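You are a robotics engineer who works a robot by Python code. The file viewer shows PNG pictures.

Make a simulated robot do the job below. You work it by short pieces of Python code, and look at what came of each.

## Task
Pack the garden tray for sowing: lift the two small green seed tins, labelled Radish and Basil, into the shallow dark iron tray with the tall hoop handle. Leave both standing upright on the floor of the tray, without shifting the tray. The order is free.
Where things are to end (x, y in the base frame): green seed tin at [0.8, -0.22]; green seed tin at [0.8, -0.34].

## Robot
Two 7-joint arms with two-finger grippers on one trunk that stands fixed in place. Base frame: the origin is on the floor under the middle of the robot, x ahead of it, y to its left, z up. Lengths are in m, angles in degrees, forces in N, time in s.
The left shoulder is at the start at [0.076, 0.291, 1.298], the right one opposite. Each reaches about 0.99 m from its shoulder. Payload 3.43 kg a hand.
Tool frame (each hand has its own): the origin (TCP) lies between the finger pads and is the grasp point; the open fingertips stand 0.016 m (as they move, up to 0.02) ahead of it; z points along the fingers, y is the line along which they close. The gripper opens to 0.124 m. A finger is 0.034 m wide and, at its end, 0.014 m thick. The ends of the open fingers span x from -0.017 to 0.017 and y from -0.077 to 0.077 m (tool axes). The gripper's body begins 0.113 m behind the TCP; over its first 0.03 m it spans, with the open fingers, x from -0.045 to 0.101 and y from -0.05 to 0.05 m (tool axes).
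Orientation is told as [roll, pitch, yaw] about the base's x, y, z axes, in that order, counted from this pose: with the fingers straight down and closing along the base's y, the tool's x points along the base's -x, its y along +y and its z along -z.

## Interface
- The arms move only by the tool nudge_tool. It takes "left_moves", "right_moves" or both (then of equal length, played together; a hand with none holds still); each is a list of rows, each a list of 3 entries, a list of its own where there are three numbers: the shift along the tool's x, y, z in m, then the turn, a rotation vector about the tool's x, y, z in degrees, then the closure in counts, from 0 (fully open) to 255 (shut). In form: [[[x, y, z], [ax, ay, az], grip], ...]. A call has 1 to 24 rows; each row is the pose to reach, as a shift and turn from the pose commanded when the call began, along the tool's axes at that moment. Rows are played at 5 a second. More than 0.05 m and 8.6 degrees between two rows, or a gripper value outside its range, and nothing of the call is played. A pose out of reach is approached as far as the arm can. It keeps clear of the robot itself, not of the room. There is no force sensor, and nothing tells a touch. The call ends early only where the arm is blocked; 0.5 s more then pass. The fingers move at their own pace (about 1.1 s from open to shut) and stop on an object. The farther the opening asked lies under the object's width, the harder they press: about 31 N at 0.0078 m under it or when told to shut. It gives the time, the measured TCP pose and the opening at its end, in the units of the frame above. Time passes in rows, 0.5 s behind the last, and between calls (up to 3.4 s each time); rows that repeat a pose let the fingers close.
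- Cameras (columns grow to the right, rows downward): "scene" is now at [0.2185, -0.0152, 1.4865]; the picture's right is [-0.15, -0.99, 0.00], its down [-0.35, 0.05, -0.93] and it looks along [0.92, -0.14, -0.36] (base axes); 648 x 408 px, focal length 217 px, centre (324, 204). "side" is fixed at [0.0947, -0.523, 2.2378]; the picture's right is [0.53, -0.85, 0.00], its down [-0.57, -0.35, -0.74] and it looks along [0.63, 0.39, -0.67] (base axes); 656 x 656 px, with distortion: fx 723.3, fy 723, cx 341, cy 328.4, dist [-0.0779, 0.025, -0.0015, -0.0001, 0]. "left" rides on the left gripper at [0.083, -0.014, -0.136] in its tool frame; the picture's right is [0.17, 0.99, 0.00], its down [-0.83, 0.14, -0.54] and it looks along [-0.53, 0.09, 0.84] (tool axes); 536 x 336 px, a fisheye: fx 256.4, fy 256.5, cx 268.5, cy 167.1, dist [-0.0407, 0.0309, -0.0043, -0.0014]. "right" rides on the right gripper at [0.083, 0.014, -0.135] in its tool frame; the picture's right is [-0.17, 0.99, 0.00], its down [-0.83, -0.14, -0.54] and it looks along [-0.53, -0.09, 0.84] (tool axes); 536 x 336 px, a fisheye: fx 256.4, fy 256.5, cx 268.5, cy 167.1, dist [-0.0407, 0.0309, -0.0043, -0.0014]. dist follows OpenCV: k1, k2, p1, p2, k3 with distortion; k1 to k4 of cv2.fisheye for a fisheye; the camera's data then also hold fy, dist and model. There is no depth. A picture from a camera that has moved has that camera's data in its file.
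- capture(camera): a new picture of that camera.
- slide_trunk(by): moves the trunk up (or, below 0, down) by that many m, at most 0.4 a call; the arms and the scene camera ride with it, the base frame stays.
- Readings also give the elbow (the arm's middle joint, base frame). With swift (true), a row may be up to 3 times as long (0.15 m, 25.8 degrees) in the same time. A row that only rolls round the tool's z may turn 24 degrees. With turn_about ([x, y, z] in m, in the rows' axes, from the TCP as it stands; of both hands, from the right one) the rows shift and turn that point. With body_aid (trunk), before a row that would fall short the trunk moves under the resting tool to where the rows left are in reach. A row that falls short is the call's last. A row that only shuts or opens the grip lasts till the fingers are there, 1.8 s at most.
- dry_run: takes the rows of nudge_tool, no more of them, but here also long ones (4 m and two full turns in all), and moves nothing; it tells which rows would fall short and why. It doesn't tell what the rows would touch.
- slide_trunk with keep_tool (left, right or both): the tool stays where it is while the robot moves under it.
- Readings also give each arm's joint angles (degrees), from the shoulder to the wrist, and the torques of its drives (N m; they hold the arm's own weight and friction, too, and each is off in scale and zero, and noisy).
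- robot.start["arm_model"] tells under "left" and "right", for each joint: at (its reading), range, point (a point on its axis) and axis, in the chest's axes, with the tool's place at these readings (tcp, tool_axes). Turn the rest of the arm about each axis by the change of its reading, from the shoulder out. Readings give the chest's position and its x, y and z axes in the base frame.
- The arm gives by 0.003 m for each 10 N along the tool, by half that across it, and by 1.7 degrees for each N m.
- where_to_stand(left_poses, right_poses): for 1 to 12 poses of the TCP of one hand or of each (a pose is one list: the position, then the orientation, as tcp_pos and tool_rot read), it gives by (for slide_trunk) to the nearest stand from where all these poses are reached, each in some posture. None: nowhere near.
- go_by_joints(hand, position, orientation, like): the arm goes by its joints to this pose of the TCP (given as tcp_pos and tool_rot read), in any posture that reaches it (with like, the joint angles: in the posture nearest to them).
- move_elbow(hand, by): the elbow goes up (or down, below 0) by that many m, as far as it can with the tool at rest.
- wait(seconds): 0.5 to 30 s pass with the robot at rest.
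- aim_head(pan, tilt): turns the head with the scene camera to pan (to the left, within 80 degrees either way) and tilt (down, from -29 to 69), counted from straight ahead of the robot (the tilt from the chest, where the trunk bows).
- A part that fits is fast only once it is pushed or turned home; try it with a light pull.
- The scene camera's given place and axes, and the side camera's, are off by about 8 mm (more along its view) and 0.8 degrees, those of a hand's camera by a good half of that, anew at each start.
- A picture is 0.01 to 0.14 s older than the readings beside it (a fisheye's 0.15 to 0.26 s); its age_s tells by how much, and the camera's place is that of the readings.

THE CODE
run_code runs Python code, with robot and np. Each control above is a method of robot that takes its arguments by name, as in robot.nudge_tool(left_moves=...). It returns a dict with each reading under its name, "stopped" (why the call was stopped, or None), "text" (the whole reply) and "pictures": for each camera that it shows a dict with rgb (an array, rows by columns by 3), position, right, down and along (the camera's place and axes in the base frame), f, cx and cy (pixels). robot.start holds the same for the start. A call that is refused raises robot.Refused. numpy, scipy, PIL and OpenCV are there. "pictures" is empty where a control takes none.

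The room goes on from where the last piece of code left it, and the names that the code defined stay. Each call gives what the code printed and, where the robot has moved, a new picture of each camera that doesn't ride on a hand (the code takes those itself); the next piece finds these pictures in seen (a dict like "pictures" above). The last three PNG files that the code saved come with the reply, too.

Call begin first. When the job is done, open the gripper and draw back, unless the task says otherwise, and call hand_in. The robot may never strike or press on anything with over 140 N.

Request:
begin()

```text
The code runs in /workdir/runs/start0.
time_s: 0.0
left_tcp_pos: [0.5924, 0.2916, 1.282]
left_tool_rot: [-0.1, -0.2, -0.1]
left_grip_width: 0.1239
left_joint angles: [169.0, 20.4, -131.8, 79.5, -83.7, 49.5, 133.5]
left_joint torques: [22.58, -3.4, 6.72, -8.42, 0.38, -0.3, 0.03]
left_elbow: [0.3217, 0.4001, 1.5741]
right_tcp_pos: [0.4391, -0.2917, 1.3225]
right_tool_rot: [0.2, -0.2, 0.1]
right_grip_width: 0.1241
right_joint angles: [6.5, 146.7, 55.0, 109.8, -83.6, 53.9, 151.4]
right_joint torques: [13.89, 5.39, 6.61, -5.89, 0.02, 0.07, 0.3]
right_elbow: [0.2087, -0.4813, 1.6056]
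trunk travel left (down, up): [-0.454, 0.137]
chest position: [0.0582, 0.0001, 1.3067]
chest axes: [[0.8891, 0.0, -0.4578], [0.0, 1.0, 0.0], [0.4578, 0.0, 0.8891]]
head pan, tilt: [-8.5, 20.9]
at 0 s; pictures: scene, side
```

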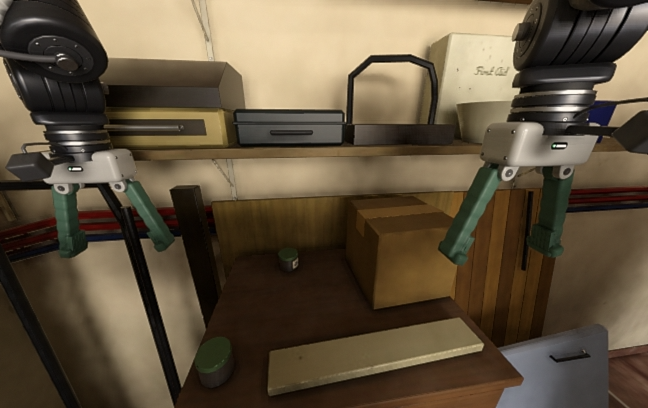

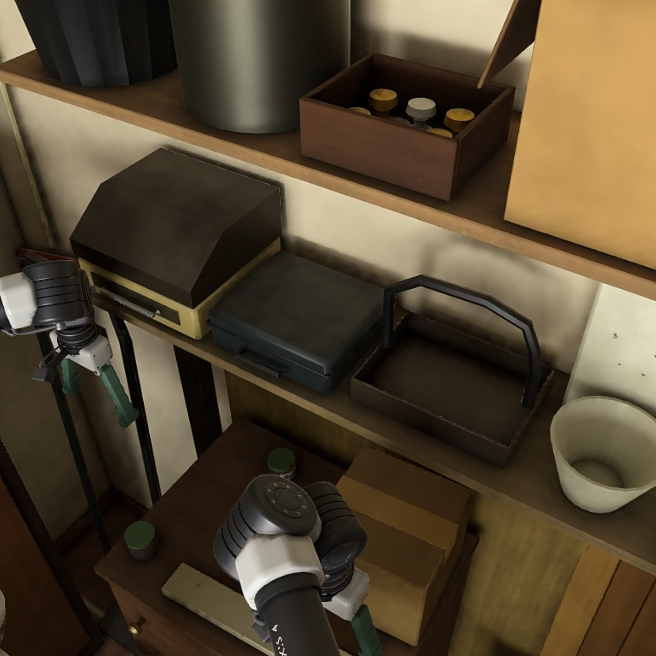

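```python
import numpy as np, cv2, json
from PIL import Image
print(robot.start.keys())
for k,v in robot.start.items():
    if k not in('pictures','text'): print(k,v)
for c,p in robot.start['pictures'].items():
    print(c,{k:v for k,v in p.items() if k!='rgb'})
def save(p,name,s=2,crop=None,gain=1.0):
    im=p['rgb']
    if crop: im=im[crop[1]:crop[3],crop[0]:crop[2]]
    im=cv2.resize(im,None,fx=s,fy=s,interpolation=cv2.INTER_CUBIC)
    if gain!=1: im=(255*(im/255.)**(1/gain)).astype(np.uint8)
    Image.fromarray(im).save(name)
save(robot.start['pictures']['scene'],'a.png',2,gain=1.4)
save(robot.start['pictures']['side'],'b.png',2,gain=1.4)
```

```text
dict_keys(['stopped', 'text', 'time_s', 'left_tcp_pos', 'left_tool_rot', 'left_grip_width', 'left_joint angles', 'left_joint torques', 'left_elbow', 'right_tcp_pos', 'right_tool_rot', 'right_grip_width', 'right_joint angles', 'right_joint torques', 'right_elbow', 'trunk travel left (down, up)', 'chest position', 'chest axes', 'head pan, tilt', 'pictures', 'arm_model'])
stopped None
time_s 0.0
left_tcp_pos [0.5924, 0.2916, 1.282]
left_tool_rot [-0.1, -0.2, -0.1]
left_grip_width 0.1239
left_joint angles [169.0, 20.4, -131.8, 79.5, -83.7, 49.5, 133.5]
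left_joint torques [22.58, -3.4, 6.72, -8.42, 0.38, -0.3, 0.03]
left_elbow [0.3217, 0.4001, 1.5741]
right_tcp_pos [0.4391, -0.2917, 1.3225]
right_tool_rot [0.2, -0.2, 0.1]
right_grip_width 0.1241
right_joint angles [6.5, 146.7, 55.0, 109.8, -83.6, 53.9, 151.4]
right_joint torques [13.89, 5.39, 6.61, -5.89, 0.02, 0.07, 0.3]
right_elbow [0.2087, -0.4813, 1.6056]
trunk travel left (down, up) [-0.454, 0.137]
chest position [0.0582, 0.0001, 1.3067]
chest axes [[0.8891, 0.0, -0.4578], [0.0, 1.0, 0.0], [0.4578, 0.0, 0.8891]]
head pan, tilt [-8.5, 20.9]
arm_model {'left': {'at': [168.98, 20.45, -131.8, 79.53, -83.65, 49.53, 133.49], 'range': [[-66.0, 170.0], [-23.0, 147.0], [-147.0, 147.0], [2.0, 144.0], [-84.0, 84.0], [-115.0, 115.0], [-172.0, 172.0]], 'point': [[0.02, 0.216, 0.0], [0.02, 0.291, 0.0], [0.0407, 0.3313, 0.1062], [0.1115, 0.403, 0.358], [0.3124, 0.2467, 0.4669], [0.3737, 0.291, 0.4399], [0.3989, 0.291, 0.391]], 'axis': [[0.0, -1.0, 0.0], [-0.9816, 0.0, 0.1912], [-0.1792, -0.3493, -0.9197], [0.6872, 0.6246, -0.3711], [-0.0482, -0.4705, -0.8811], [-0.6445, 0.6886, -0.3324], [-0.4586, -0.0002, 0.8886]], 'slides': [False, False, False, False, False, False, False], 'tcp': [0.486, 0.291, 0.2222], 'tool_axes': [[-0.8886, 0.0006, -0.4586], [0.0004, 1.0, 0.0004], [0.4586, 0.0002, -0.8886]]}, 'right': {'at': [6.49, 146.68, 55.0, 109.82, -83.65, 53.91, 151.42], 'range': [[-66.0, 170.0], [-23.0, 147.0], [-147.0, 147.0], [2.0, 144.0], [-84.0, 84.0], [-115.0, 115.0], [-172.0, 172.0]], 'point': [[0.02, -0.2161, 0.0], [0.02, -0.291, 0.0], [0.0091, -0.3544, 0.0958], [0.0003, -0.4804, 0.3359], [0.1462, -0.2613, 0.4216], [0.2186, -0.2921, 0.4058], [0.2439, -0.2919, 0.357]], 'axis': [[0.0, -1.0, 0.0], [-0.9936, 0.0, -0.1131], [-0.0945, -0.5493, 0.8303], [-0.8495, 0.4793, 0.2204], [0.0871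, -0.2847, 0.9546], [0.4232, 0.8781, 0.2233], [0.4608, 0.0036, -0.8875]], 'slides': [False, False, False, False, False, False, False], 'tcp': [0.3315, -0.2913, 0.1884], 'tool_axes': [[-0.8875, 0.0001, -0.4608], [-0.0015, 1.0, 0.0032], [0.4608, 0.0036, -0.8875]]}}
scene {'position': array([ 0.2185, -0.0152,  1.4865]), 'right': array([-0.1478, -0.989 ,  0.    ]), 'down': array([-0.3523,  0.0526, -0.9344]), 'along': array([ 0.9242, -0.1381, -0.3562]), 'f': 217.2, 'cx': 324.0, 'cy': 204.0, 'age_s': 0.015}
right {'position': array([ 0.3553, -0.2782,  1.4585]), 'right': array([0.1662, 0.9861, 0.0045]), 'down': array([ 0.8289, -0.1422,  0.5412]), 'along': array([ 0.5342, -0.0862, -0.8409]), 'f': 256.4, 'cx': 268.5, 'cy': 167.1, 'fy': 256.5, 'dist': array([-0.0407,  0.0309, -0.0043, -0.0014]), 'model': 'fisheye', 'age_s': 0.206}
left {'position': array([0.5095, 0.2775, 1.4175]), 'right': array([-1.635e-01,  9.866e-01, -8.000e-04]), 'down': array([0.8296, 0.138 , 0.5411]), 'along': array([ 0.5339,  0.0878, -0.841 ]), 'f': 256.4, 'cx': 268.5, 'cy': 167.1, 'fy': 256.5, 'dist': array([-0.0407,  0.0309, -0.0043, -0.0014]), 'model': 'fisheye', 'age_s': 0.183}
side {'position': array([ 0.0947, -0.523 ,  2.2378]), 'right': array([ 0.526 , -0.8505,  0.    ]), 'down': array([-0.568 , -0.3513, -0.7443]), 'along': array([ 0.633 ,  0.3915, -0.6679]), 'f': 723.3, 'cx': 341.0, 'cy': 328.4, 'fy': 723.0, 'dist': array([-0.0779,  0.025 , -0.0015, -0.0001,  0.    ]), 'model': 'radial', 'age_s': 0.025}
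at 0 s; pictures: a.png, b.png
```

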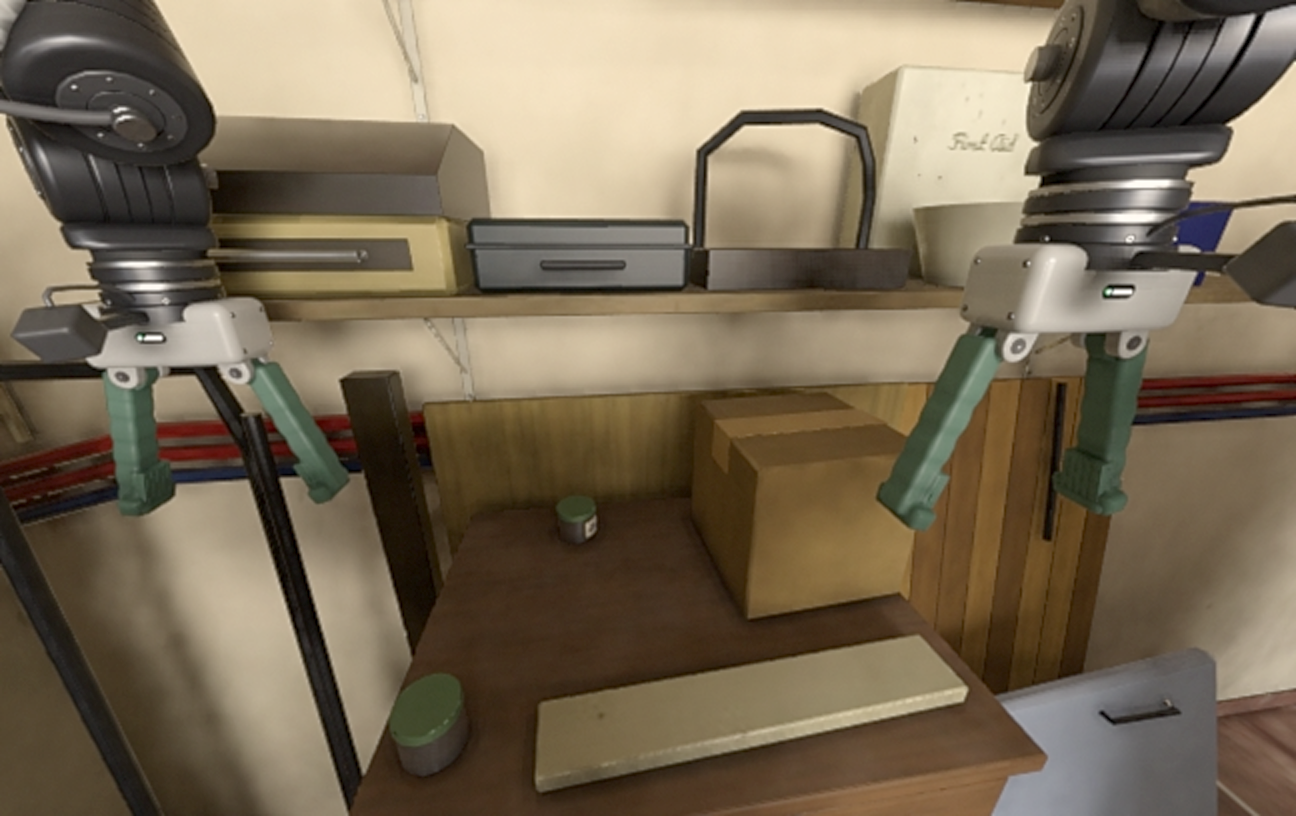

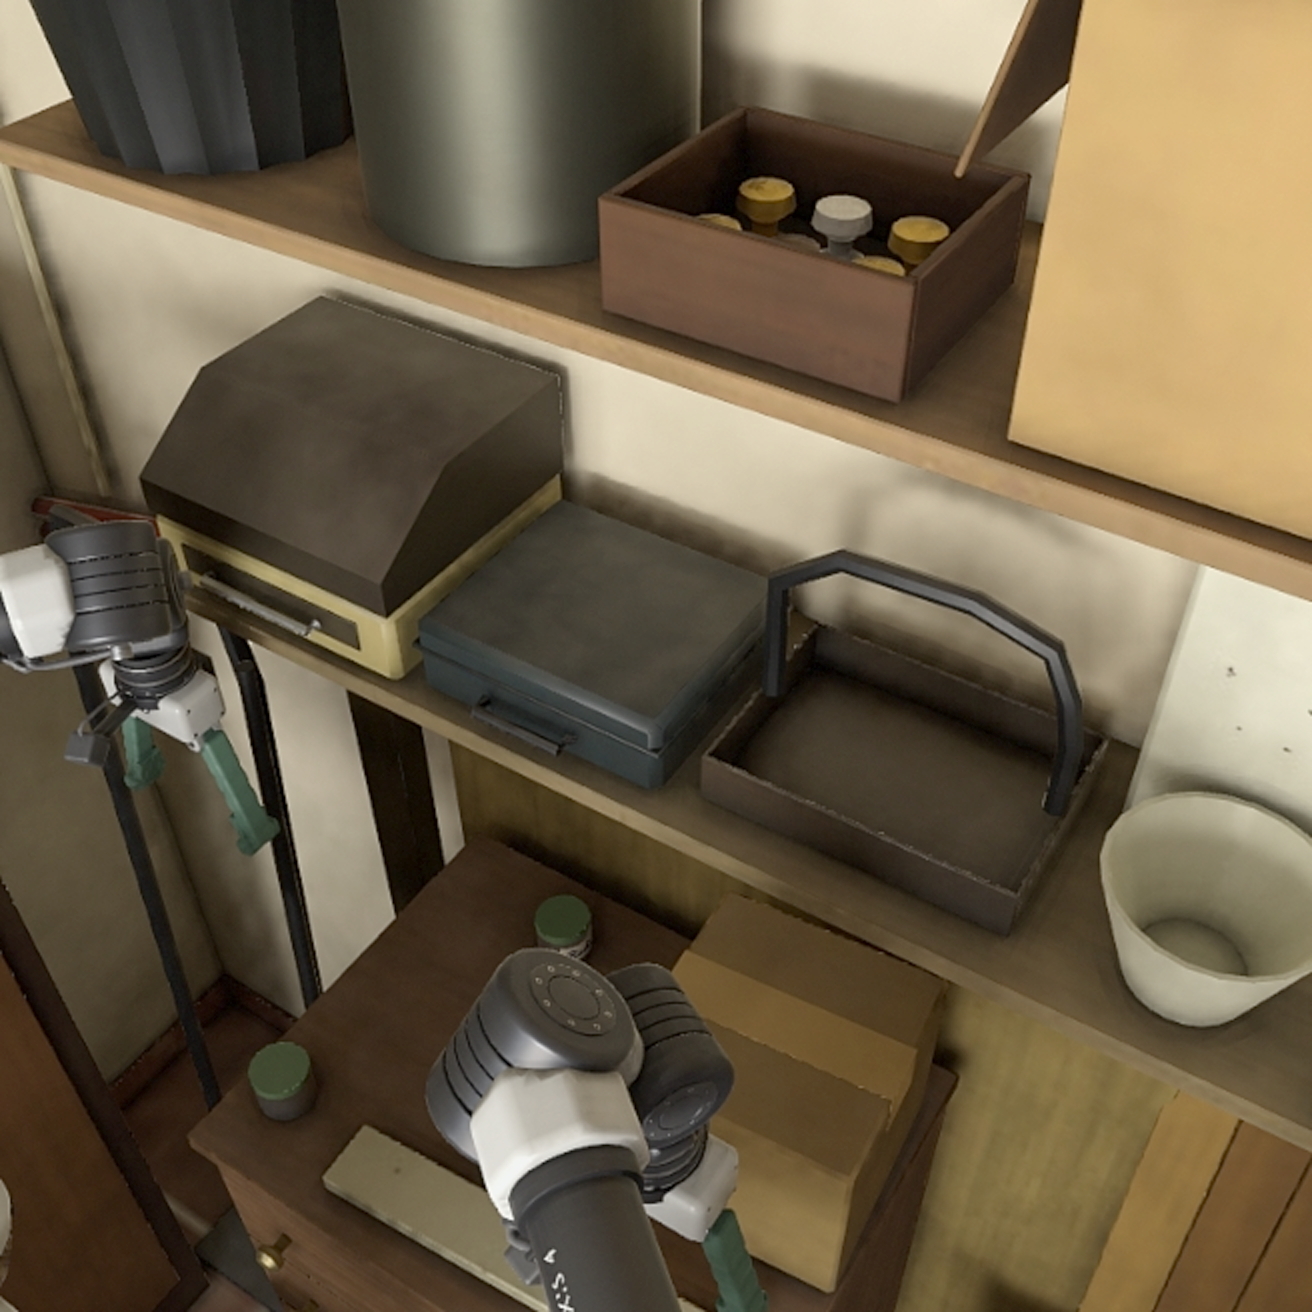

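```python
from scipy.spatial.transform import Rotation as Rot
def ray(p,u,v):
    f=p['f'];fy=p.get('fy',f)
    K=np.array([[f,0,p['cx']],[0,fy,p['cy']],[0,0,1.]])
    pt=np.array([[[u,v]]],float)
    m=p.get('model')
    if m=='fisheye': x,y=cv2.fisheye.undistortPoints(pt,K,np.array(p['dist'],float))[0,0]
    elif m=='radial': x,y=cv2.undistortPoints(pt,K,np.array(p['dist'],float))[0,0]
    else: x,y=(u-p['cx'])/f,(v-p['cy'])/fy
    d=x*np.array(p['right'])+y*np.array(p['down'])+np.array(p['along'])
    return np.array(p['position'],float),d/np.linalg.norm(d)
def proj(p,P):
    P=np.atleast_2d(np.array(P,float))-p['position']
    c=np.stack([P@p['right'],P@p['down'],P@p['along']],1)
    f=p['f'];fy=p.get('fy',f)
    K=np.array([[f,0,p['cx']],[0,fy,p['cy']],[0,0,1.]])
    m=p.get('model')
    if m=='fisheye':
        r=np.hypot(c[:,0],c[:,1]); th=np.arctan2(r,c[:,2]); k=p['dist']
        td=th*(1+k[0]*th**2+k[1]*th**4+k[2]*th**6+k[3]*th**8)
        return np.stack([f*td*c[:,0]/r+p['cx'],fy*td*c[:,1]/r+p['cy']],1)
    d=np.array(p['dist'],float) if m=='radial' else np.zeros(5)
    return cv2.projectPoints(c,np.zeros(3),np.zeros(3),K,d)[0][:,0]
def tri(obs):
    A=np.zeros((3,3));b=np.zeros(3);rs=[]
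    for p,u,v in obs:
        o,d=ray(p,u,v);M=np.eye(3)-np.outer(d,d);A+=M;b+=M@o;rs.append((o,M))
    X=np.linalg.solve(A,b)
    return X.round(4),[round(float(np.linalg.norm(M@(X-o))),4) for o,M in rs]
def onz(p,u,v,z):
    o,d=ray(p,u,v);return (o+d*(z-o[2])/d[2]).round(4)
S=robot.start['pictures']['scene'];D=robot.start['pictures']['side']
pairs={'tinA top':((427,707),(280,1068)),'tinB top':((576,507),(563,919)),
'tray FL top':((708,250),(701,758)),'tray FL bot':((707,290),(702,798)),'tray FR top':((908,250),(1018,896)),'tray FR bot':((905,289),(1007,934)),
'hoop L knee':((700,152),(772,581)),'hoop top L':((742,113),(840,553)),'hoop top R':((822,111),(976,594)),'hoop R knee':((868,128),(1060,644)),
'table BL':((474,513),(481,840)),'plank FLtop':((535,782),(323,1178)),'plank BL':((540,703),(364,1126)),
'box FR bot':((899,595),(835,1290)),'case FR top':((690,222),(660,725)),'case FL bot':((475,291),(427,683))}
for k,(a,b) in pairs.items():
    print(k,*tri([(S,a[0]/2-.25,a[1]/2-.25),(D,b[0]/2-.25,b[1]/2-.25)]))
save(robot.start['pictures']['left'],'a.png',2,gain=1.4)
save(robot.start['pictures']['right'],'b.png',2,gain=1.4)
```

```text
tinA top [0.4938 0.1347 1.1309] [0.0068, 0.0068]
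tinB top [0.7535 0.0135 1.142 ] [0.0066, 0.0066]
tray FL top [ 0.7217 -0.1539  1.4818] [0.0047, 0.0047]
tray FL bot [ 0.7223 -0.1548  1.4385] [0.005, 0.005]
tray FR top [ 0.7208 -0.3988  1.4817] [0.0057, 0.0057]
tray FR bot [ 0.7183 -0.3999  1.4388] [0.0089, 0.0089]
hoop L knee [ 0.8052 -0.1617  1.5922] [0.0051, 0.0051]
hoop top L [ 0.8075 -0.2114  1.6351] [0.0059, 0.0059]
hoop top R [ 0.8062 -0.3108  1.6411] [0.0075, 0.0075]
hoop R knee [ 0.8045 -0.3721  1.6255] [0.009, 0.009]
table BL [0.8217 0.1696 1.0986] [0.003, 0.003]
plank FLtop [0.4377 0.0422 1.1141] [0.0073, 0.0073]
plank BL [0.4936 0.043  1.1181] [0.0064, 0.0064]
box FR bot [ 0.5806 -0.3639  1.1015] [0.0103, 0.0103]
case FR top [ 0.7095 -0.1281  1.5108] [0.0061, 0.0061]
case FL bot [0.7133 0.0992 1.441 ] [0.0036, 0.0036]
at 0 s; pictures: a.png, b.png
```

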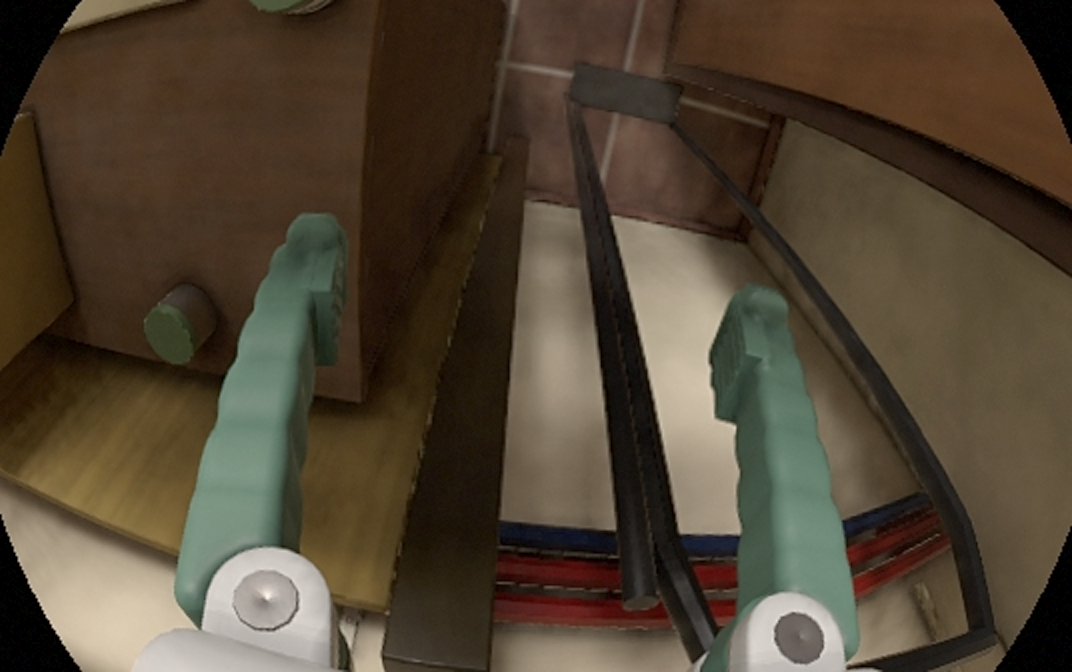

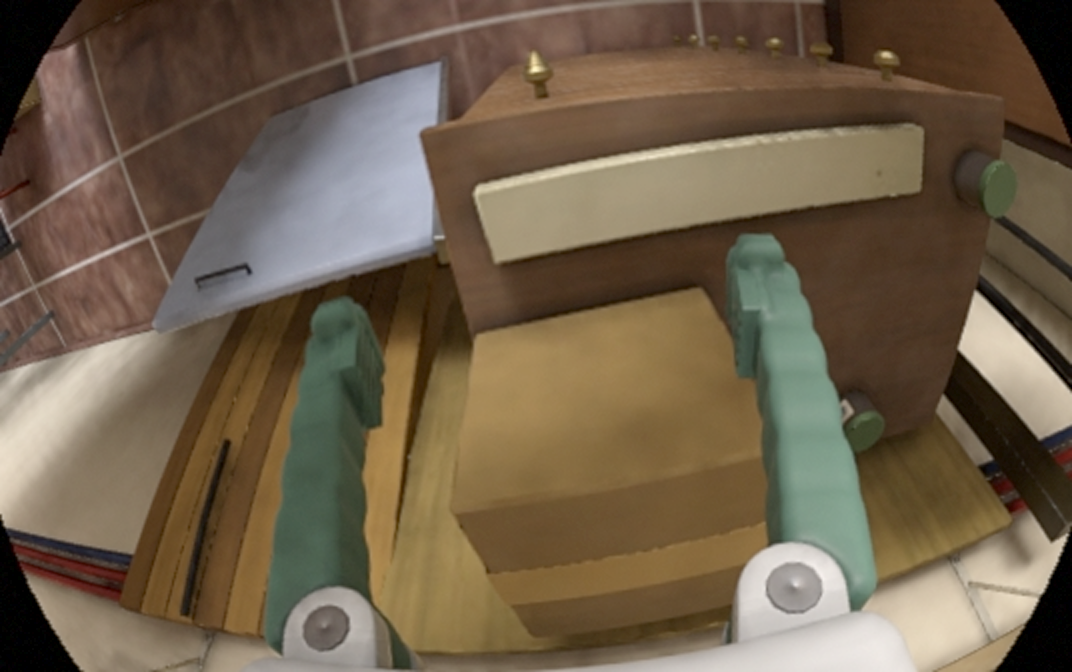

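```python
R0=np.diag([-1.,1,-1])
def RM(rpy): return Rot.from_euler('xyz',rpy,degrees=True).as_matrix()@R0
def RPY(R): return Rot.from_matrix(R@R0).as_euler('xyz',degrees=True)
st=dict(robot.start)
def upd(r):
    for k,v in r.items():
        if k not in('pictures','text'): st[k]=v
    return r
def cur(h): return np.array(st[h+'_tcp_pos'],float),RM(st[h+'_tool_rot'])
grip={'left':0,'right':0}
def mkrows(h,wps,step=0.03,astep=6,g=None):
    p0,Ra=cur(h);rows=[];pp,Rp=p0,Ra
    g=grip[h] if g is None else g
    for p,rpy in wps:
        p=np.array(p,float);R=RM(rpy)
        rv=Rot.from_matrix(Rp.T@R).as_rotvec()
        n=max(1,int(np.ceil(max(np.linalg.norm(p-pp)/step,np.degrees(np.linalg.norm(rv))/astep))))
        for i in range(1,n+1):
            pi=pp+(p-pp)*i/n;Ri=Rp@Rot.from_rotvec(rv*i/n).as_matrix()
            rows.append([(Ra.T@(pi-p0)).tolist(),Rot.from_matrix(Ra.T@Ri).as_rotvec(degrees=True).tolist(),int(g)])
        pp,Rp=p,R
    return rows
def show(h):
    print(h,st[h+'_tcp_pos'],st[h+'_tool_rot'],'w',st[h+'_grip_width'],'q',st[h+'_joint angles'],'el',st[h+'_elbow'],'tq',st[h+'_joint torques'],'stopped',st['stopped'],'t',st['time_s'])
def dry(h,wps):
    r=robot.dry_run(**{h+'_moves':mkrows(h,wps,step=10,astep=170)});print(r['text']);return r
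# arm model
AM=robot.start['arm_model']
def fk(h,q,cp=None,ca=None):
    m=AM[h];cp=np.array(st['chest position'] if cp is None else cp);C=np.array(st['chest axes'] if ca is None else ca).T
    R=np.eye(3);t=np.zeros(3);pts=[]
    for a,pt,ax,qi in zip(m['at'],m['point'],m['axis'],q):
        pt=np.array(pt);ax=np.array(ax)/np.linalg.norm(ax)
        pts.append(cp+C@(R@pt+t))
        Ri=Rot.from_rotvec(ax*np.radians(qi-a)).as_matrix()
        t=t+R@(pt-Ri@pt);R=R@Ri
    return cp+C@(R@np.array(m['tcp'])+t),C@R@np.array(m['tool_axes']).T,np.array(pts)
print(fk('right',st['right_joint angles']))
for pit in(-40,-50,-60):
    for name,ps in {'A':[[0.494,0.135,1.13,0,pit,30]],'B':[[0.753,0.013,1.13,0,pit,15]],'T':[[0.8,-0.22,1.475,0,pit,0],[0.8,-0.34,1.475,0,pit,0],[0.62,-0.34,1.55,0,pit,0]]}.items():
        print(pit,name,robot.where_to_stand(right_poses=ps)['text'])
dry('right',[([0.45,-0.29,1.45],[0,-25,0]),([0.58,-0.28,1.56],[0,-50,0]),([0.8,-0.28,1.53],[0,-50,0])])
for k,(a,b) in {'box FL top':((756,468),None)}.items(): pass
print('shelf edge',[onz(D,u/2,v/2,1.44) for u,v in[(400,693),(700,832),(1000,980),(1300,1135)]])
print('tray back',[onz(D,u/2,v/2,1.482) for u,v in[(815,620),(1106,738),(701,758),(1018,896)]])
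print('box bottom',[onz(S,u/2,v/2,1.097) for u,v in[(749,617),(899,595),(692,515)]])
print('table',[onz(S,u/2,v/2,1.097) for u,v in[(474,513),(352,812),(1046,757)]])
```

```text
(array([ 0.43939906, -0.29097697,  1.32259149]), array([[-1.00002730e+00, -8.45129731e-04,  4.14105657e-03],
       [-8.72657521e-04,  9.99998678e-01,  3.86972852e-03],
       [-4.14479627e-03,  3.79762506e-03, -1.00002669e+00]]), array([[ 0.075982  , -0.216     ,  1.297544  ],
       [ 0.075982  , -0.2909    ,  1.297544  ],
       [ 0.11014015, -0.35426634,  1.38773645],
       [ 0.21221146, -0.48018271,  1.60529694],
       [ 0.38117901, -0.26109538,  1.61473608],
       [ 0.43836372, -0.29184308,  1.56756653],
       [ 0.43855805, -0.29162827,  1.51259629]]))
-40 A by: 0.1
-40 B by: 0.0
-40 T by: 0.1
-50 A by: 0.0
-50 B by: 0.0
-50 T by: 0.1
-60 A by: 0.0
-60 B by: 0.0
-60 T by: 0.0
right hand would fall short: row 2, 3 (row 2: joint 2, 5 at its end (1 is at the shoulder); short by 0.013 m and 1.0 degrees; another posture of the arm reaches the last pose; with body_aid the robot looks for a place from which the rows are in reach)
shelf edge [array([0.6941, 0.1148, 1.44  ]), array([ 0.6951, -0.1671,  1.44  ]), array([ 0.688 , -0.4049,  1.44  ]), array([ 0.6761, -0.6091,  1.44  ])]
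tray back [array([ 0.9051, -0.1478,  1.482 ]), array([ 0.8994, -0.3947,  1.482 ]), array([ 0.7246, -0.1496,  1.482 ]), array([ 0.7258, -0.3951,  1.482 ])]
box bottom [array([ 0.5667, -0.1809,  1.097 ]), array([ 0.5714, -0.368 ,  1.097 ]), array([ 0.7648, -0.1649,  1.097 ])]
table [array([0.8196, 0.166 , 1.097 ]), array([0.4402, 0.1707, 1.097 ]), array([ 0.3965, -0.3678,  1.097 ])]
at 0 s; pictures: scene, side
```

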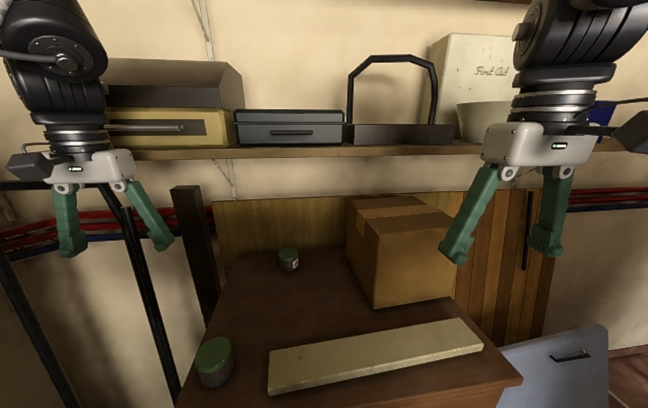

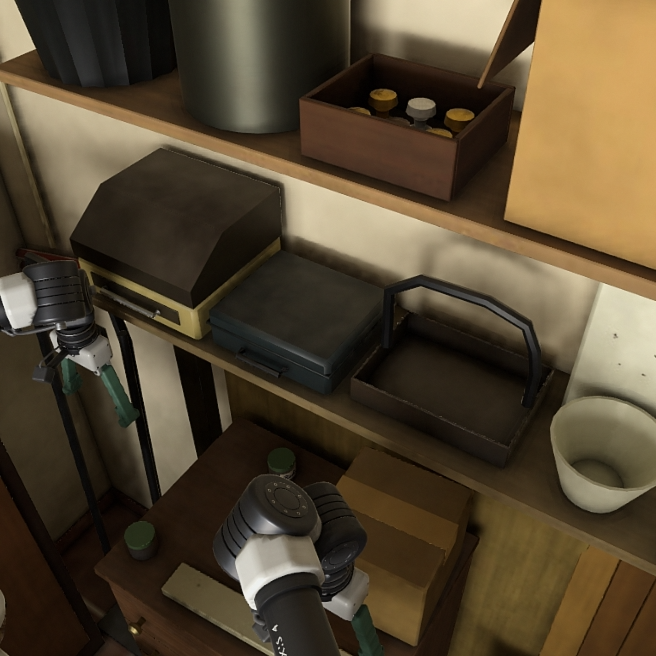

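```python
from scipy.optimize import least_squares
def ik(h,p,rpy,q0,cp=None,ca=None,w=0.002,qref=None):
    rg=np.array(AM[h]['range']);mid=rg.mean(1);half=(rg[:,1]-rg[:,0])/2;Rt=RM(rpy)
    def res(q):
        P,R,_=fk(h,q,cp,ca)
        reg=w*((q-mid)/half)**3 if qref is None else w*(q-qref)/100
        return np.r_[P-p,0.3*Rot.from_matrix(Rt.T@R).as_rotvec(),reg]
    s=least_squares(res,np.clip(q0,rg[:,0]+.1,rg[:,1]-.1),bounds=(rg[:,0],rg[:,1]),x_scale=50,max_nfev=80)
    e=np.linalg.norm(res(s.x)[:6]);mg=np.minimum(s.x-rg[:,0],rg[:,1]-s.x).min()
    return s.x,e,mg
rng=np.random.default_rng(0)
def iks(h,p,rpy,n=14,cp=None):
    rg=np.array(AM[h]['range']);out=[]
    for i in range(n):
        q,e,mg=ik(h,np.array(p),rpy,rng.uniform(rg[:,0],rg[:,1]),cp)
        if e<0.002 and not any(np.abs(q-o).max()<12 for o in out):
            out.append(q);pts=fk(h,q,cp)[2];print('  ',q.round(0),'mg',round(mg),'elbow',pts[3].round(2),'wr',pts[4].round(2))
    return out
import time;t=time.time()
for name,p,rpy in [('A',[0.494,0.135,1.13],[0,-55,40]),('B',[0.753,0.013,1.13],[0,-55,15]),('T1',[0.8,-0.22,1.475],[0,-55,0]),('T2',[0.8,-0.34,1.475],[0,-55,0]),('pre',[0.6,-0.3,1.55],[0,-55,0])]:
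    print(name);iks('right',p,rpy)
print(time.time()-t)
```

```text
A
   [135.  -0. -96. 123. -68. -43. 172.] mg 0 elbow [ 0.44 -0.26  1.41] wr [ 0.33 -0.01  1.35]
   [  69.   -5.  -66.  125.   38. -100.    2.] mg 15 elbow [ 0.34 -0.23  1.02] wr [ 0.32 -0.02  1.2 ]
B
   [ 76.  -4. -29.  93. -41. -83.  60.] mg 19 elbow [ 0.38 -0.25  1.07] wr [ 0.55 -0.11  1.24]
   [112.  12. -75.  89. -67. -51. 133.] mg 17 elbow [ 0.46 -0.34  1.27] wr [ 0.55 -0.09  1.33]
T1
   [ 112.   -1.  -14.   77.   21. -108.   -7.] mg 7 elbow [ 0.46 -0.28  1.3 ] wr [ 0.58 -0.21  1.54]
   [158.  20. -95.  64. -75.  -8. 134.] mg 9 elbow [ 0.36 -0.4   1.54] wr [ 0.54 -0.23  1.67]
T2
   [-23. 147.  88.  66. -75.  -8. 122.] mg 0 elbow [ 0.34 -0.47  1.51] wr [ 0.54 -0.35  1.66]
   [157.  33. -93.  65. -75.  -7. 122.] mg 9 elbow [ 0.34 -0.47  1.52] wr [ 0.54 -0.35  1.67]
   [ 111.    4.   -2.   78.   16. -108.  -16.] mg 7 elbow [ 0.46 -0.32  1.29] wr [ 0.58 -0.32  1.54]
pre
   [ 16. 146.  58.  98. -69.  17. 151.] mg 1 elbow [ 0.16 -0.49  1.62] wr [ 0.32 -0.29  1.72]
11.953827142715454
at 0 s; pictures: none, as the robot has not moved
```

```python
pics={}
for n,(pan,tilt) in {'l':(50,25),'u':(-20,-15),'d':(10,45)}.items():
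    r=upd(robot.aim_head(pan=pan,tilt=tilt))
    p=r['pictures'].get('scene') or robot.capture(camera='scene')['pictures']['scene']
    pics[n]=p;save(p,n+'.png',2,gain=1.4);print(n,p['position'],p['along'])
def onx(p,u,v,x):
    o,d=ray(p,u,v);return (o+d*(x-o[0])/d[0]).round(4)
print([onx(D,u/2,v/2,0.69) for u,v in[(700,375),(1000,490),(1300,592)]])
```

```text
l [0.1823 0.0778 1.4793] [ 0.5837  0.6941 -0.4213]
u [ 0.2019 -0.0311  1.5492] [ 0.907  -0.3316  0.2596]
d [0.2043 0.0153 1.4457] [ 0.6976  0.122  -0.706 ]
[array([ 0.69  , -0.1665,  1.8233]), array([ 0.69  , -0.3445,  1.8128]), array([ 0.69  , -0.4969,  1.8119])]
at 5 s; pictures: scene, side, l.png, u.png, d.png
```

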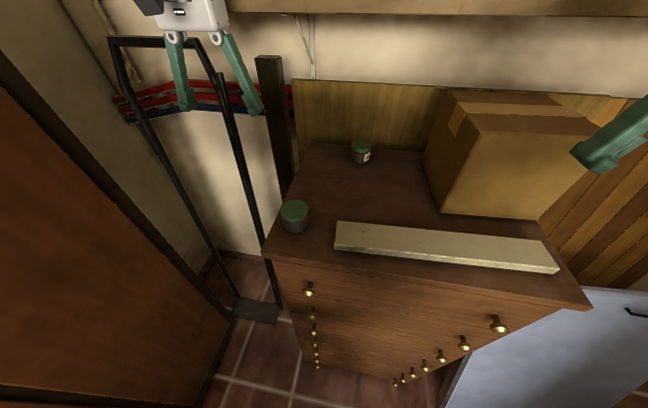

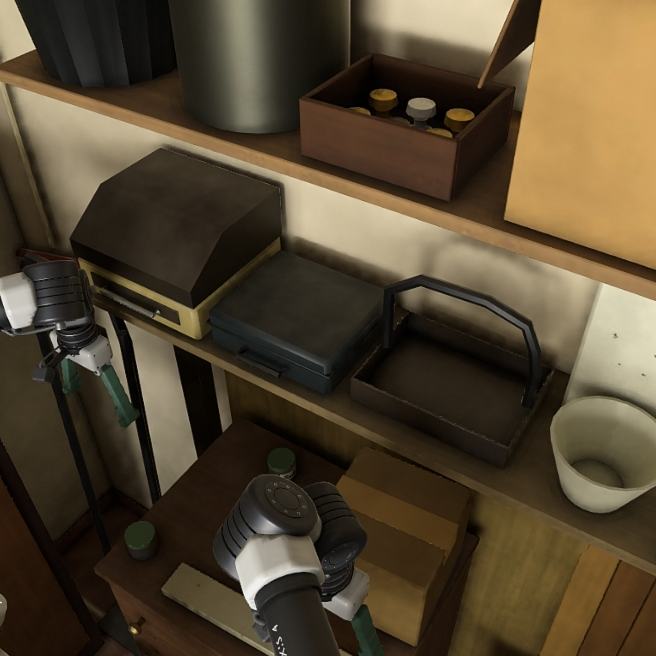

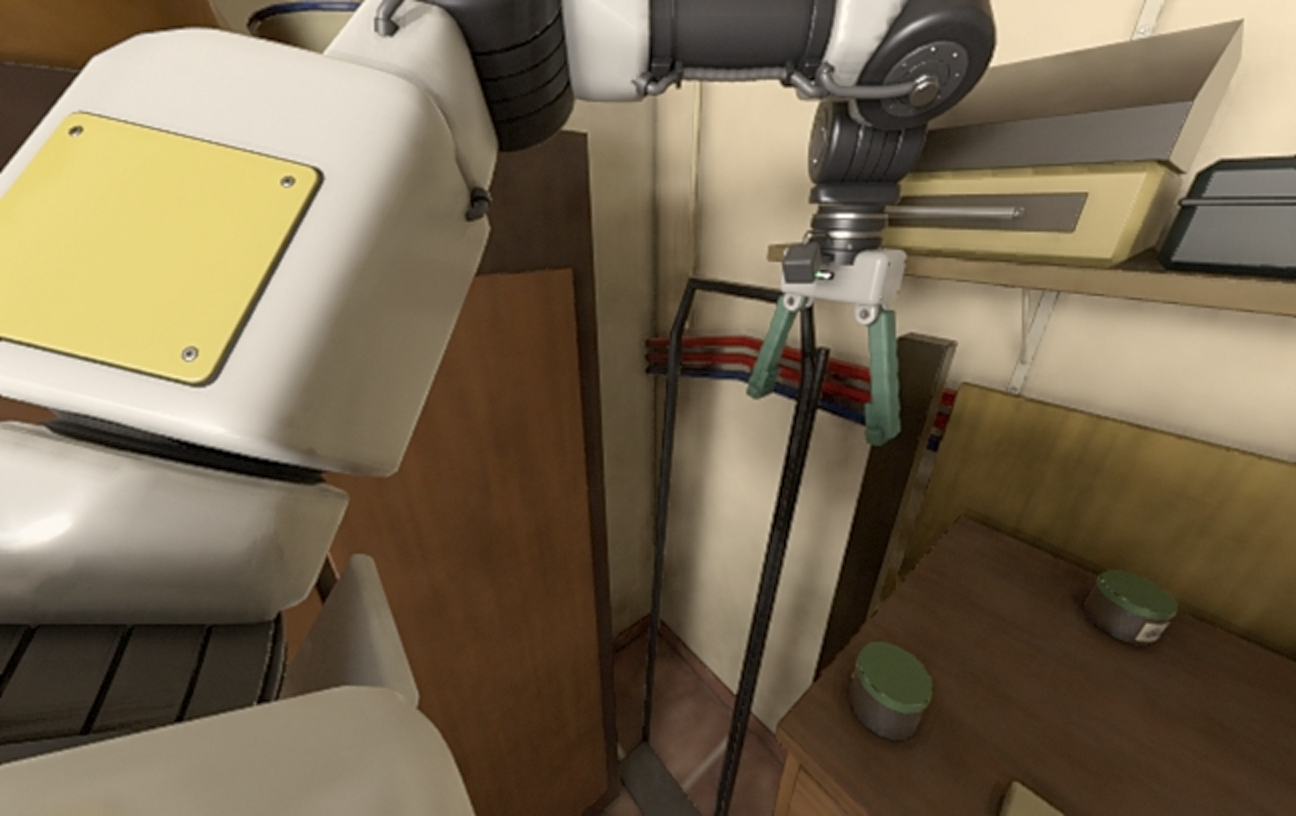

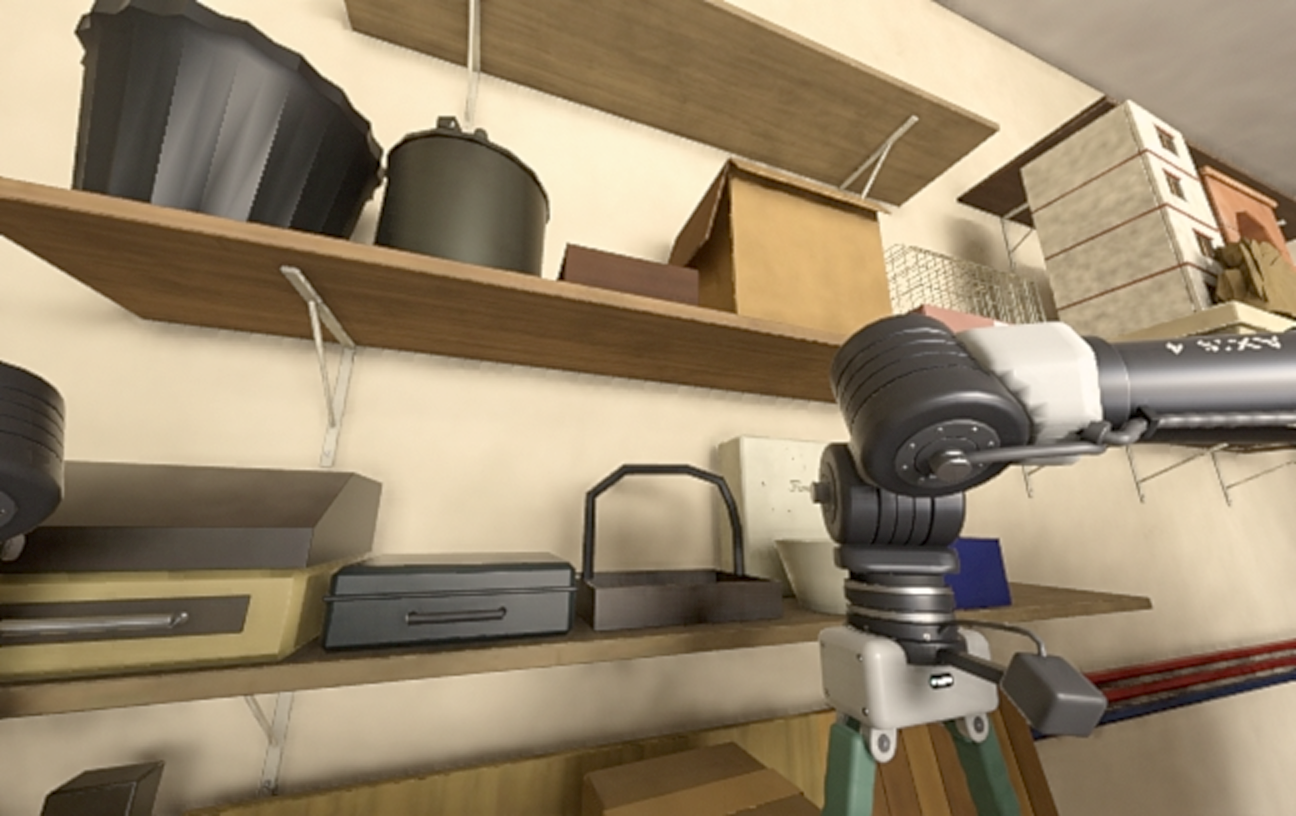

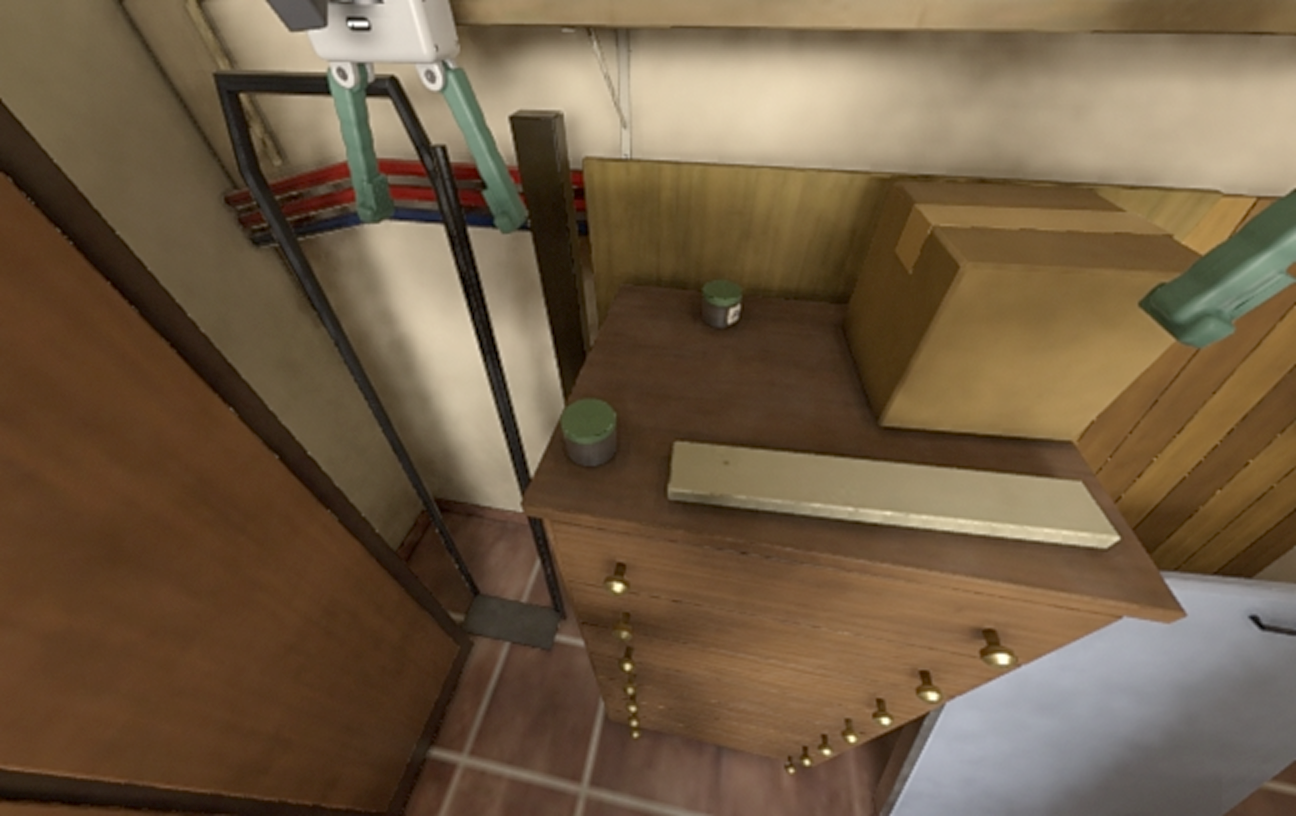

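```python
dry('left',[([0.5,0.33,1.26],[0,0,0])])
dry('left',[([0.48,0.35,1.22],[0,0,0])])
for yaw in(20,35,50,65,80):
    q,e,mg=ik('right',np.array([0.494,0.135,1.13]),[0,-45,yaw],np.array([130,0,-90,110,-68,-43,150.]))
    print('A',yaw,q.round(),round(e,4),round(mg),fk('right',q)[2][3:5].round(2).tolist())
for yaw in(0,15,30):
    q,e,mg=ik('right',np.array([0.753,0.013,1.13]),[0,-45,yaw],np.array([112,12,-75,89,-67,-51,133.]))
    print('B',yaw,q.round(),round(e,4),round(mg),fk('right',q)[2][3:5].round(2).tolist())
for dz in(0,0.1,0.13):
  for p in([0.8,-0.22,1.475],[0.8,-0.34,1.53],[0.6,-0.3,1.54]):
    q,e,mg=ik('right',np.array(p),[0,-45,0],np.array([150,25,-90,70,-70,-10,130.]),cp=np.array(st['chest position'])+[0,0,dz])
    print('T',dz,p,q.round(),round(e,4),round(mg))
```

```text
left hand would fall short: row 1 (row 1: joint 1, 5 at its end (1 is at the shoulder); short by 0.089 m and 0.0 degrees; another posture of the arm reaches the last pose; with body_aid the robot looks for a place from which the rows are in reach)
left hand would fall short: row 1 (row 1: joint 1, 5 at its end (1 is at the shoulder); short by 0.106 m and 0.0 degrees; another posture of the arm reaches the last pose; with body_aid the robot looks for a place from which the rows are in reach)
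A 20 [129.  -6. -85. 104. -84. -28. 172.] 0.0613 0 [[0.45, -0.22, 1.38], [0.38, 0.05, 1.39]]
A 35 [128.  -3. -84. 115. -84. -32. 172.] 0.0048 0 [[0.45, -0.24, 1.38], [0.35, 0.02, 1.38]]
A 50 [133.   6. -91. 118. -62. -26. 151.] 0.0 21 [[0.45, -0.3, 1.4], [0.38, -0.03, 1.38]]
A 65 [125.  13. -86. 116. -56. -18. 125.] 0.0 28 [[0.45, -0.34, 1.35], [0.42, -0.07, 1.37]]
A 80 [122.  16. -84. 110. -52.  -5. 105.] 0.0 32 [[0.45, -0.37, 1.33], [0.46, -0.09, 1.36]]
B 0 [131.  -1. -97.  74. -75. -29. 163.] 0.0 9 [[0.45, -0.25, 1.38], [0.56, 0.0, 1.38]]
B 15 [126.   8. -89.  82. -68. -30. 143.] 0.0 16 [[0.46, -0.32, 1.36], [0.57, -0.06, 1.37]]
B 30 [122.  15. -84.  84. -60. -23. 122.] 0.0 24 [[0.45, -0.36, 1.33], [0.58, -0.12, 1.37]]
T 0 [0.8, -0.22, 1.475] [ 163.   10. -109.   45.  -76.   14.  127.] 0.0 7
T 0 [0.8, -0.34, 1.53] [ 167.    9. -134.   28.  -71.   40.  115.] 0.0001 3
T 0 [0.6, -0.3, 1.54] [170.  43. -90.  94. -84.   6. 141.] 0.0772 0
T 0.1 [0.8, -0.22, 1.475] [ 155.   20. -102.   68.  -74.   -1.  138.] 0.0 10
T 0.1 [0.8, -0.34, 1.53] [ 159.   27. -104.   58.  -75.    6.  122.] 0.0 9
T 0.1 [0.6, -0.3, 1.54] [170.  45. -96. 106. -84.   5. 151.] 0.032 0
T 0.13 [0.8, -0.22, 1.475] [ 152.   22. -100.   72.  -73.   -5.  140.] 0.0 11
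T 0.13 [0.8, -0.34, 1.53] [ 156.   31. -102.   64.  -75.    2.  124.] 0.0 9
T 0.13 [0.6, -0.3, 1.54] [170.  45. -97. 110. -84.   5. 155.] 0.018 0
at 5 s; pictures: scene, side
```

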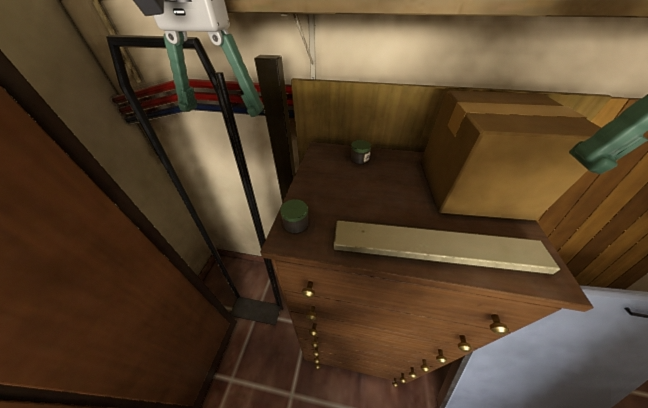

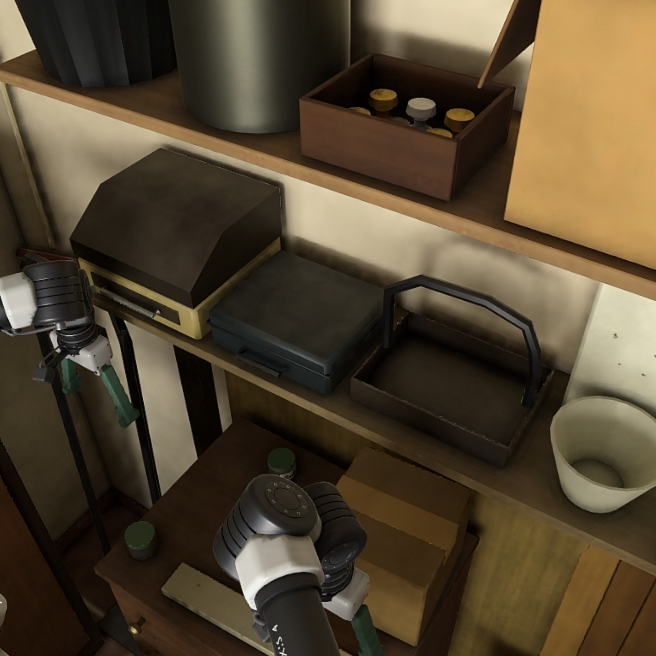

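```python
r=upd(robot.slide_trunk(by=0.1,keep_tool='both'));print(r['text'])
r=upd(robot.aim_head(pan=-8,tilt=25))
```

```text
time_s: 7.4
left_tcp_pos: [0.5923, 0.291, 1.2821]
left_tool_rot: [-0.1, -0.1, -0.1]
left_grip_width: 0.1239
left_joint angles: [146.0, 21.9, -132.8, 81.3, -71.8, 40.7, 141.5]
left_joint torques: [25.87, -1.94, 7.71, -7.5, 0.22, -0.36, 0.0]
left_elbow: [0.327, 0.4127, 1.6321]
right_tcp_pos: [0.4399, -0.2913, 1.3217]
right_tool_rot: [0.2, -0.1, 0.1]
right_grip_width: 0.1241
right_joint angles: [-16.8, 144.7, 51.1, 115.4, -70.4, 40.4, 161.1]
right_joint torques: [17.21, 4.87, 8.01, -4.79, -0.02, 0.11, 0.28]
right_elbow: [0.2264, -0.4939, 1.6761]
trunk travel left (down, up): [-0.554, 0.037]
chest position: [0.017, -0.0011, 1.4121]
chest axes: [[0.966, 0.0, -0.2586], [0.0, 1.0, 0.0], [0.2586, 0.0, 0.966]]
head pan, tilt: [9.9, 44.9]
at 9 s; pictures: scene, side
```

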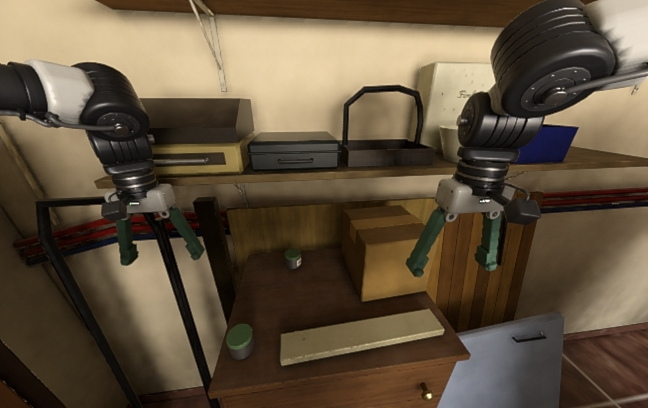

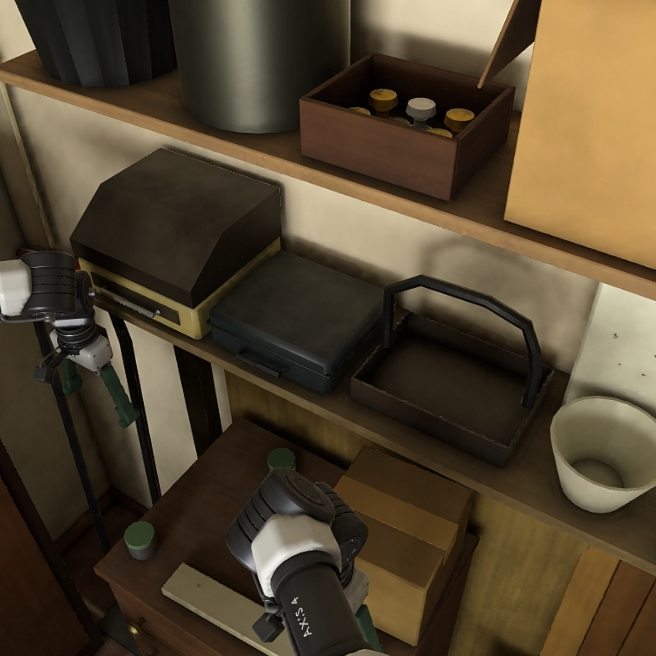

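```python
dry('left',[([0.5,0.36,1.26],[0,0,0])])
for yaw in(35,50,65,80):
    q,e,mg=ik('right',np.array([0.494,0.135,1.13]),[0,-45,yaw],np.array([130,0,-90,110,-68,-43,150.]))
    print('A',yaw,q.round(),round(e,4),round(mg),fk('right',q)[2][3:5].round(2).tolist())
for yaw in(0,15,30):
    q,e,mg=ik('right',np.array([0.753,0.013,1.13]),[0,-45,yaw],np.array([112,12,-75,89,-67,-51,133.]))
    print('B',yaw,q.round(),round(e,4),round(mg),fk('right',q)[2][3:5].round(2).tolist())
for yaw in(0,15):
  for p in([0.8,-0.22,1.475],[0.8,-0.34,1.475],[0.8,-0.34,1.53],[0.6,-0.3,1.54],[0.6,-0.2,1.4]):
    q,e,mg=ik('right',np.array(p),[0,-45,yaw],np.array([150,25,-90,70,-70,-10,130.]))
    print('T',yaw,p,q.round(),round(e,4),round(mg),fk('right',q)[2][3:5].round(2).tolist())
```

```text
every row is in reach
A 35 [107.  -1. -97. 108. -67. -43. 158.] 0.0 14 [[0.42, -0.25, 1.42], [0.36, 0.02, 1.38]]
A 50 [ 99.   8. -90. 110. -57. -38. 127.] 0.0 27 [[0.42, -0.32, 1.37], [0.4, -0.04, 1.37]]
A 65 [ 95.  14. -86. 107. -50. -26. 105.] 0.0 34 [[0.41, -0.35, 1.35], [0.43, -0.08, 1.36]]
A 80 [ 96.  16. -86. 101. -48. -10.  88.] 0.0 36 [[0.41, -0.36, 1.35], [0.47, -0.09, 1.36]]
B 0 [ 80.  -2. -53.  66. -55. -72. 105.] 0.0 21 [[0.39, -0.25, 1.26], [0.58, -0.06, 1.33]]
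B 15 [ 79.   4. -52.  71. -55. -60.  93.] 0.0 27 [[0.39, -0.29, 1.26], [0.58, -0.11, 1.33]]
B 30 [ 90.  12. -71.  72. -52. -33.  97.] 0.0 32 [[0.41, -0.34, 1.32], [0.59, -0.13, 1.35]]
T 0 [0.8, -0.22, 1.475] [ 139.   16. -104.   56.  -71.    1.  131.] 0.0 13 [[0.35, -0.37, 1.62], [0.57, -0.22, 1.7]]
T 0 [0.8, -0.34, 1.475] [ 139.   27. -103.   57.  -70.    2.  121.] 0.0 14 [[0.33, -0.44, 1.6], [0.57, -0.34, 1.7]]
T 0 [0.8, -0.34, 1.53] [ 144.   21. -108.   45.  -71.   10.  117.] 0.0 13 [[0.33, -0.4, 1.63], [0.57, -0.33, 1.75]]
T 0 [0.6, -0.3, 1.54] [ 164.   38. -109.  100.  -79.    9.  150.] 0.0 5 [[0.21, -0.51, 1.68], [0.36, -0.29, 1.76]]
T 0 [0.6, -0.2, 1.4] [145.  32. -98. 114. -82.  -8. 172.] 0.0002 0 [[0.3, -0.47, 1.62], [0.38, -0.2, 1.64]]
T 15 [0.8, -0.22, 1.475] [ 138.   21. -100.   57.  -66.    7.  116.] 0.0 18 [[0.35, -0.4, 1.6], [0.57, -0.27, 1.7]]
T 15 [0.8, -0.34, 1.475] [ 138.   31. -102.   55.  -66.   12.  105.] 0.0 18 [[0.33, -0.46, 1.59], [0.57, -0.38, 1.7]]
T 15 [0.8, -0.34, 1.53] [ 144.   24. -110.   42.  -67.   22.  102.] 0.0 17 [[0.33, -0.42, 1.63], [0.57, -0.37, 1.75]]
T 15 [0.6, -0.3, 1.54] [ 159.   45. -102.   98.  -76.   13.  133.] 0.0 8 [[0.21, -0.54, 1.64], [0.37, -0.35, 1.76]]
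T 15 [0.6, -0.2, 1.4] [ 145.   40. -100.  116.  -70.   -5.  153.] 0.0 14 [[0.28, -0.52, 1.61], [0.38, -0.26, 1.63]]
at 9 s; pictures: scene, side
```

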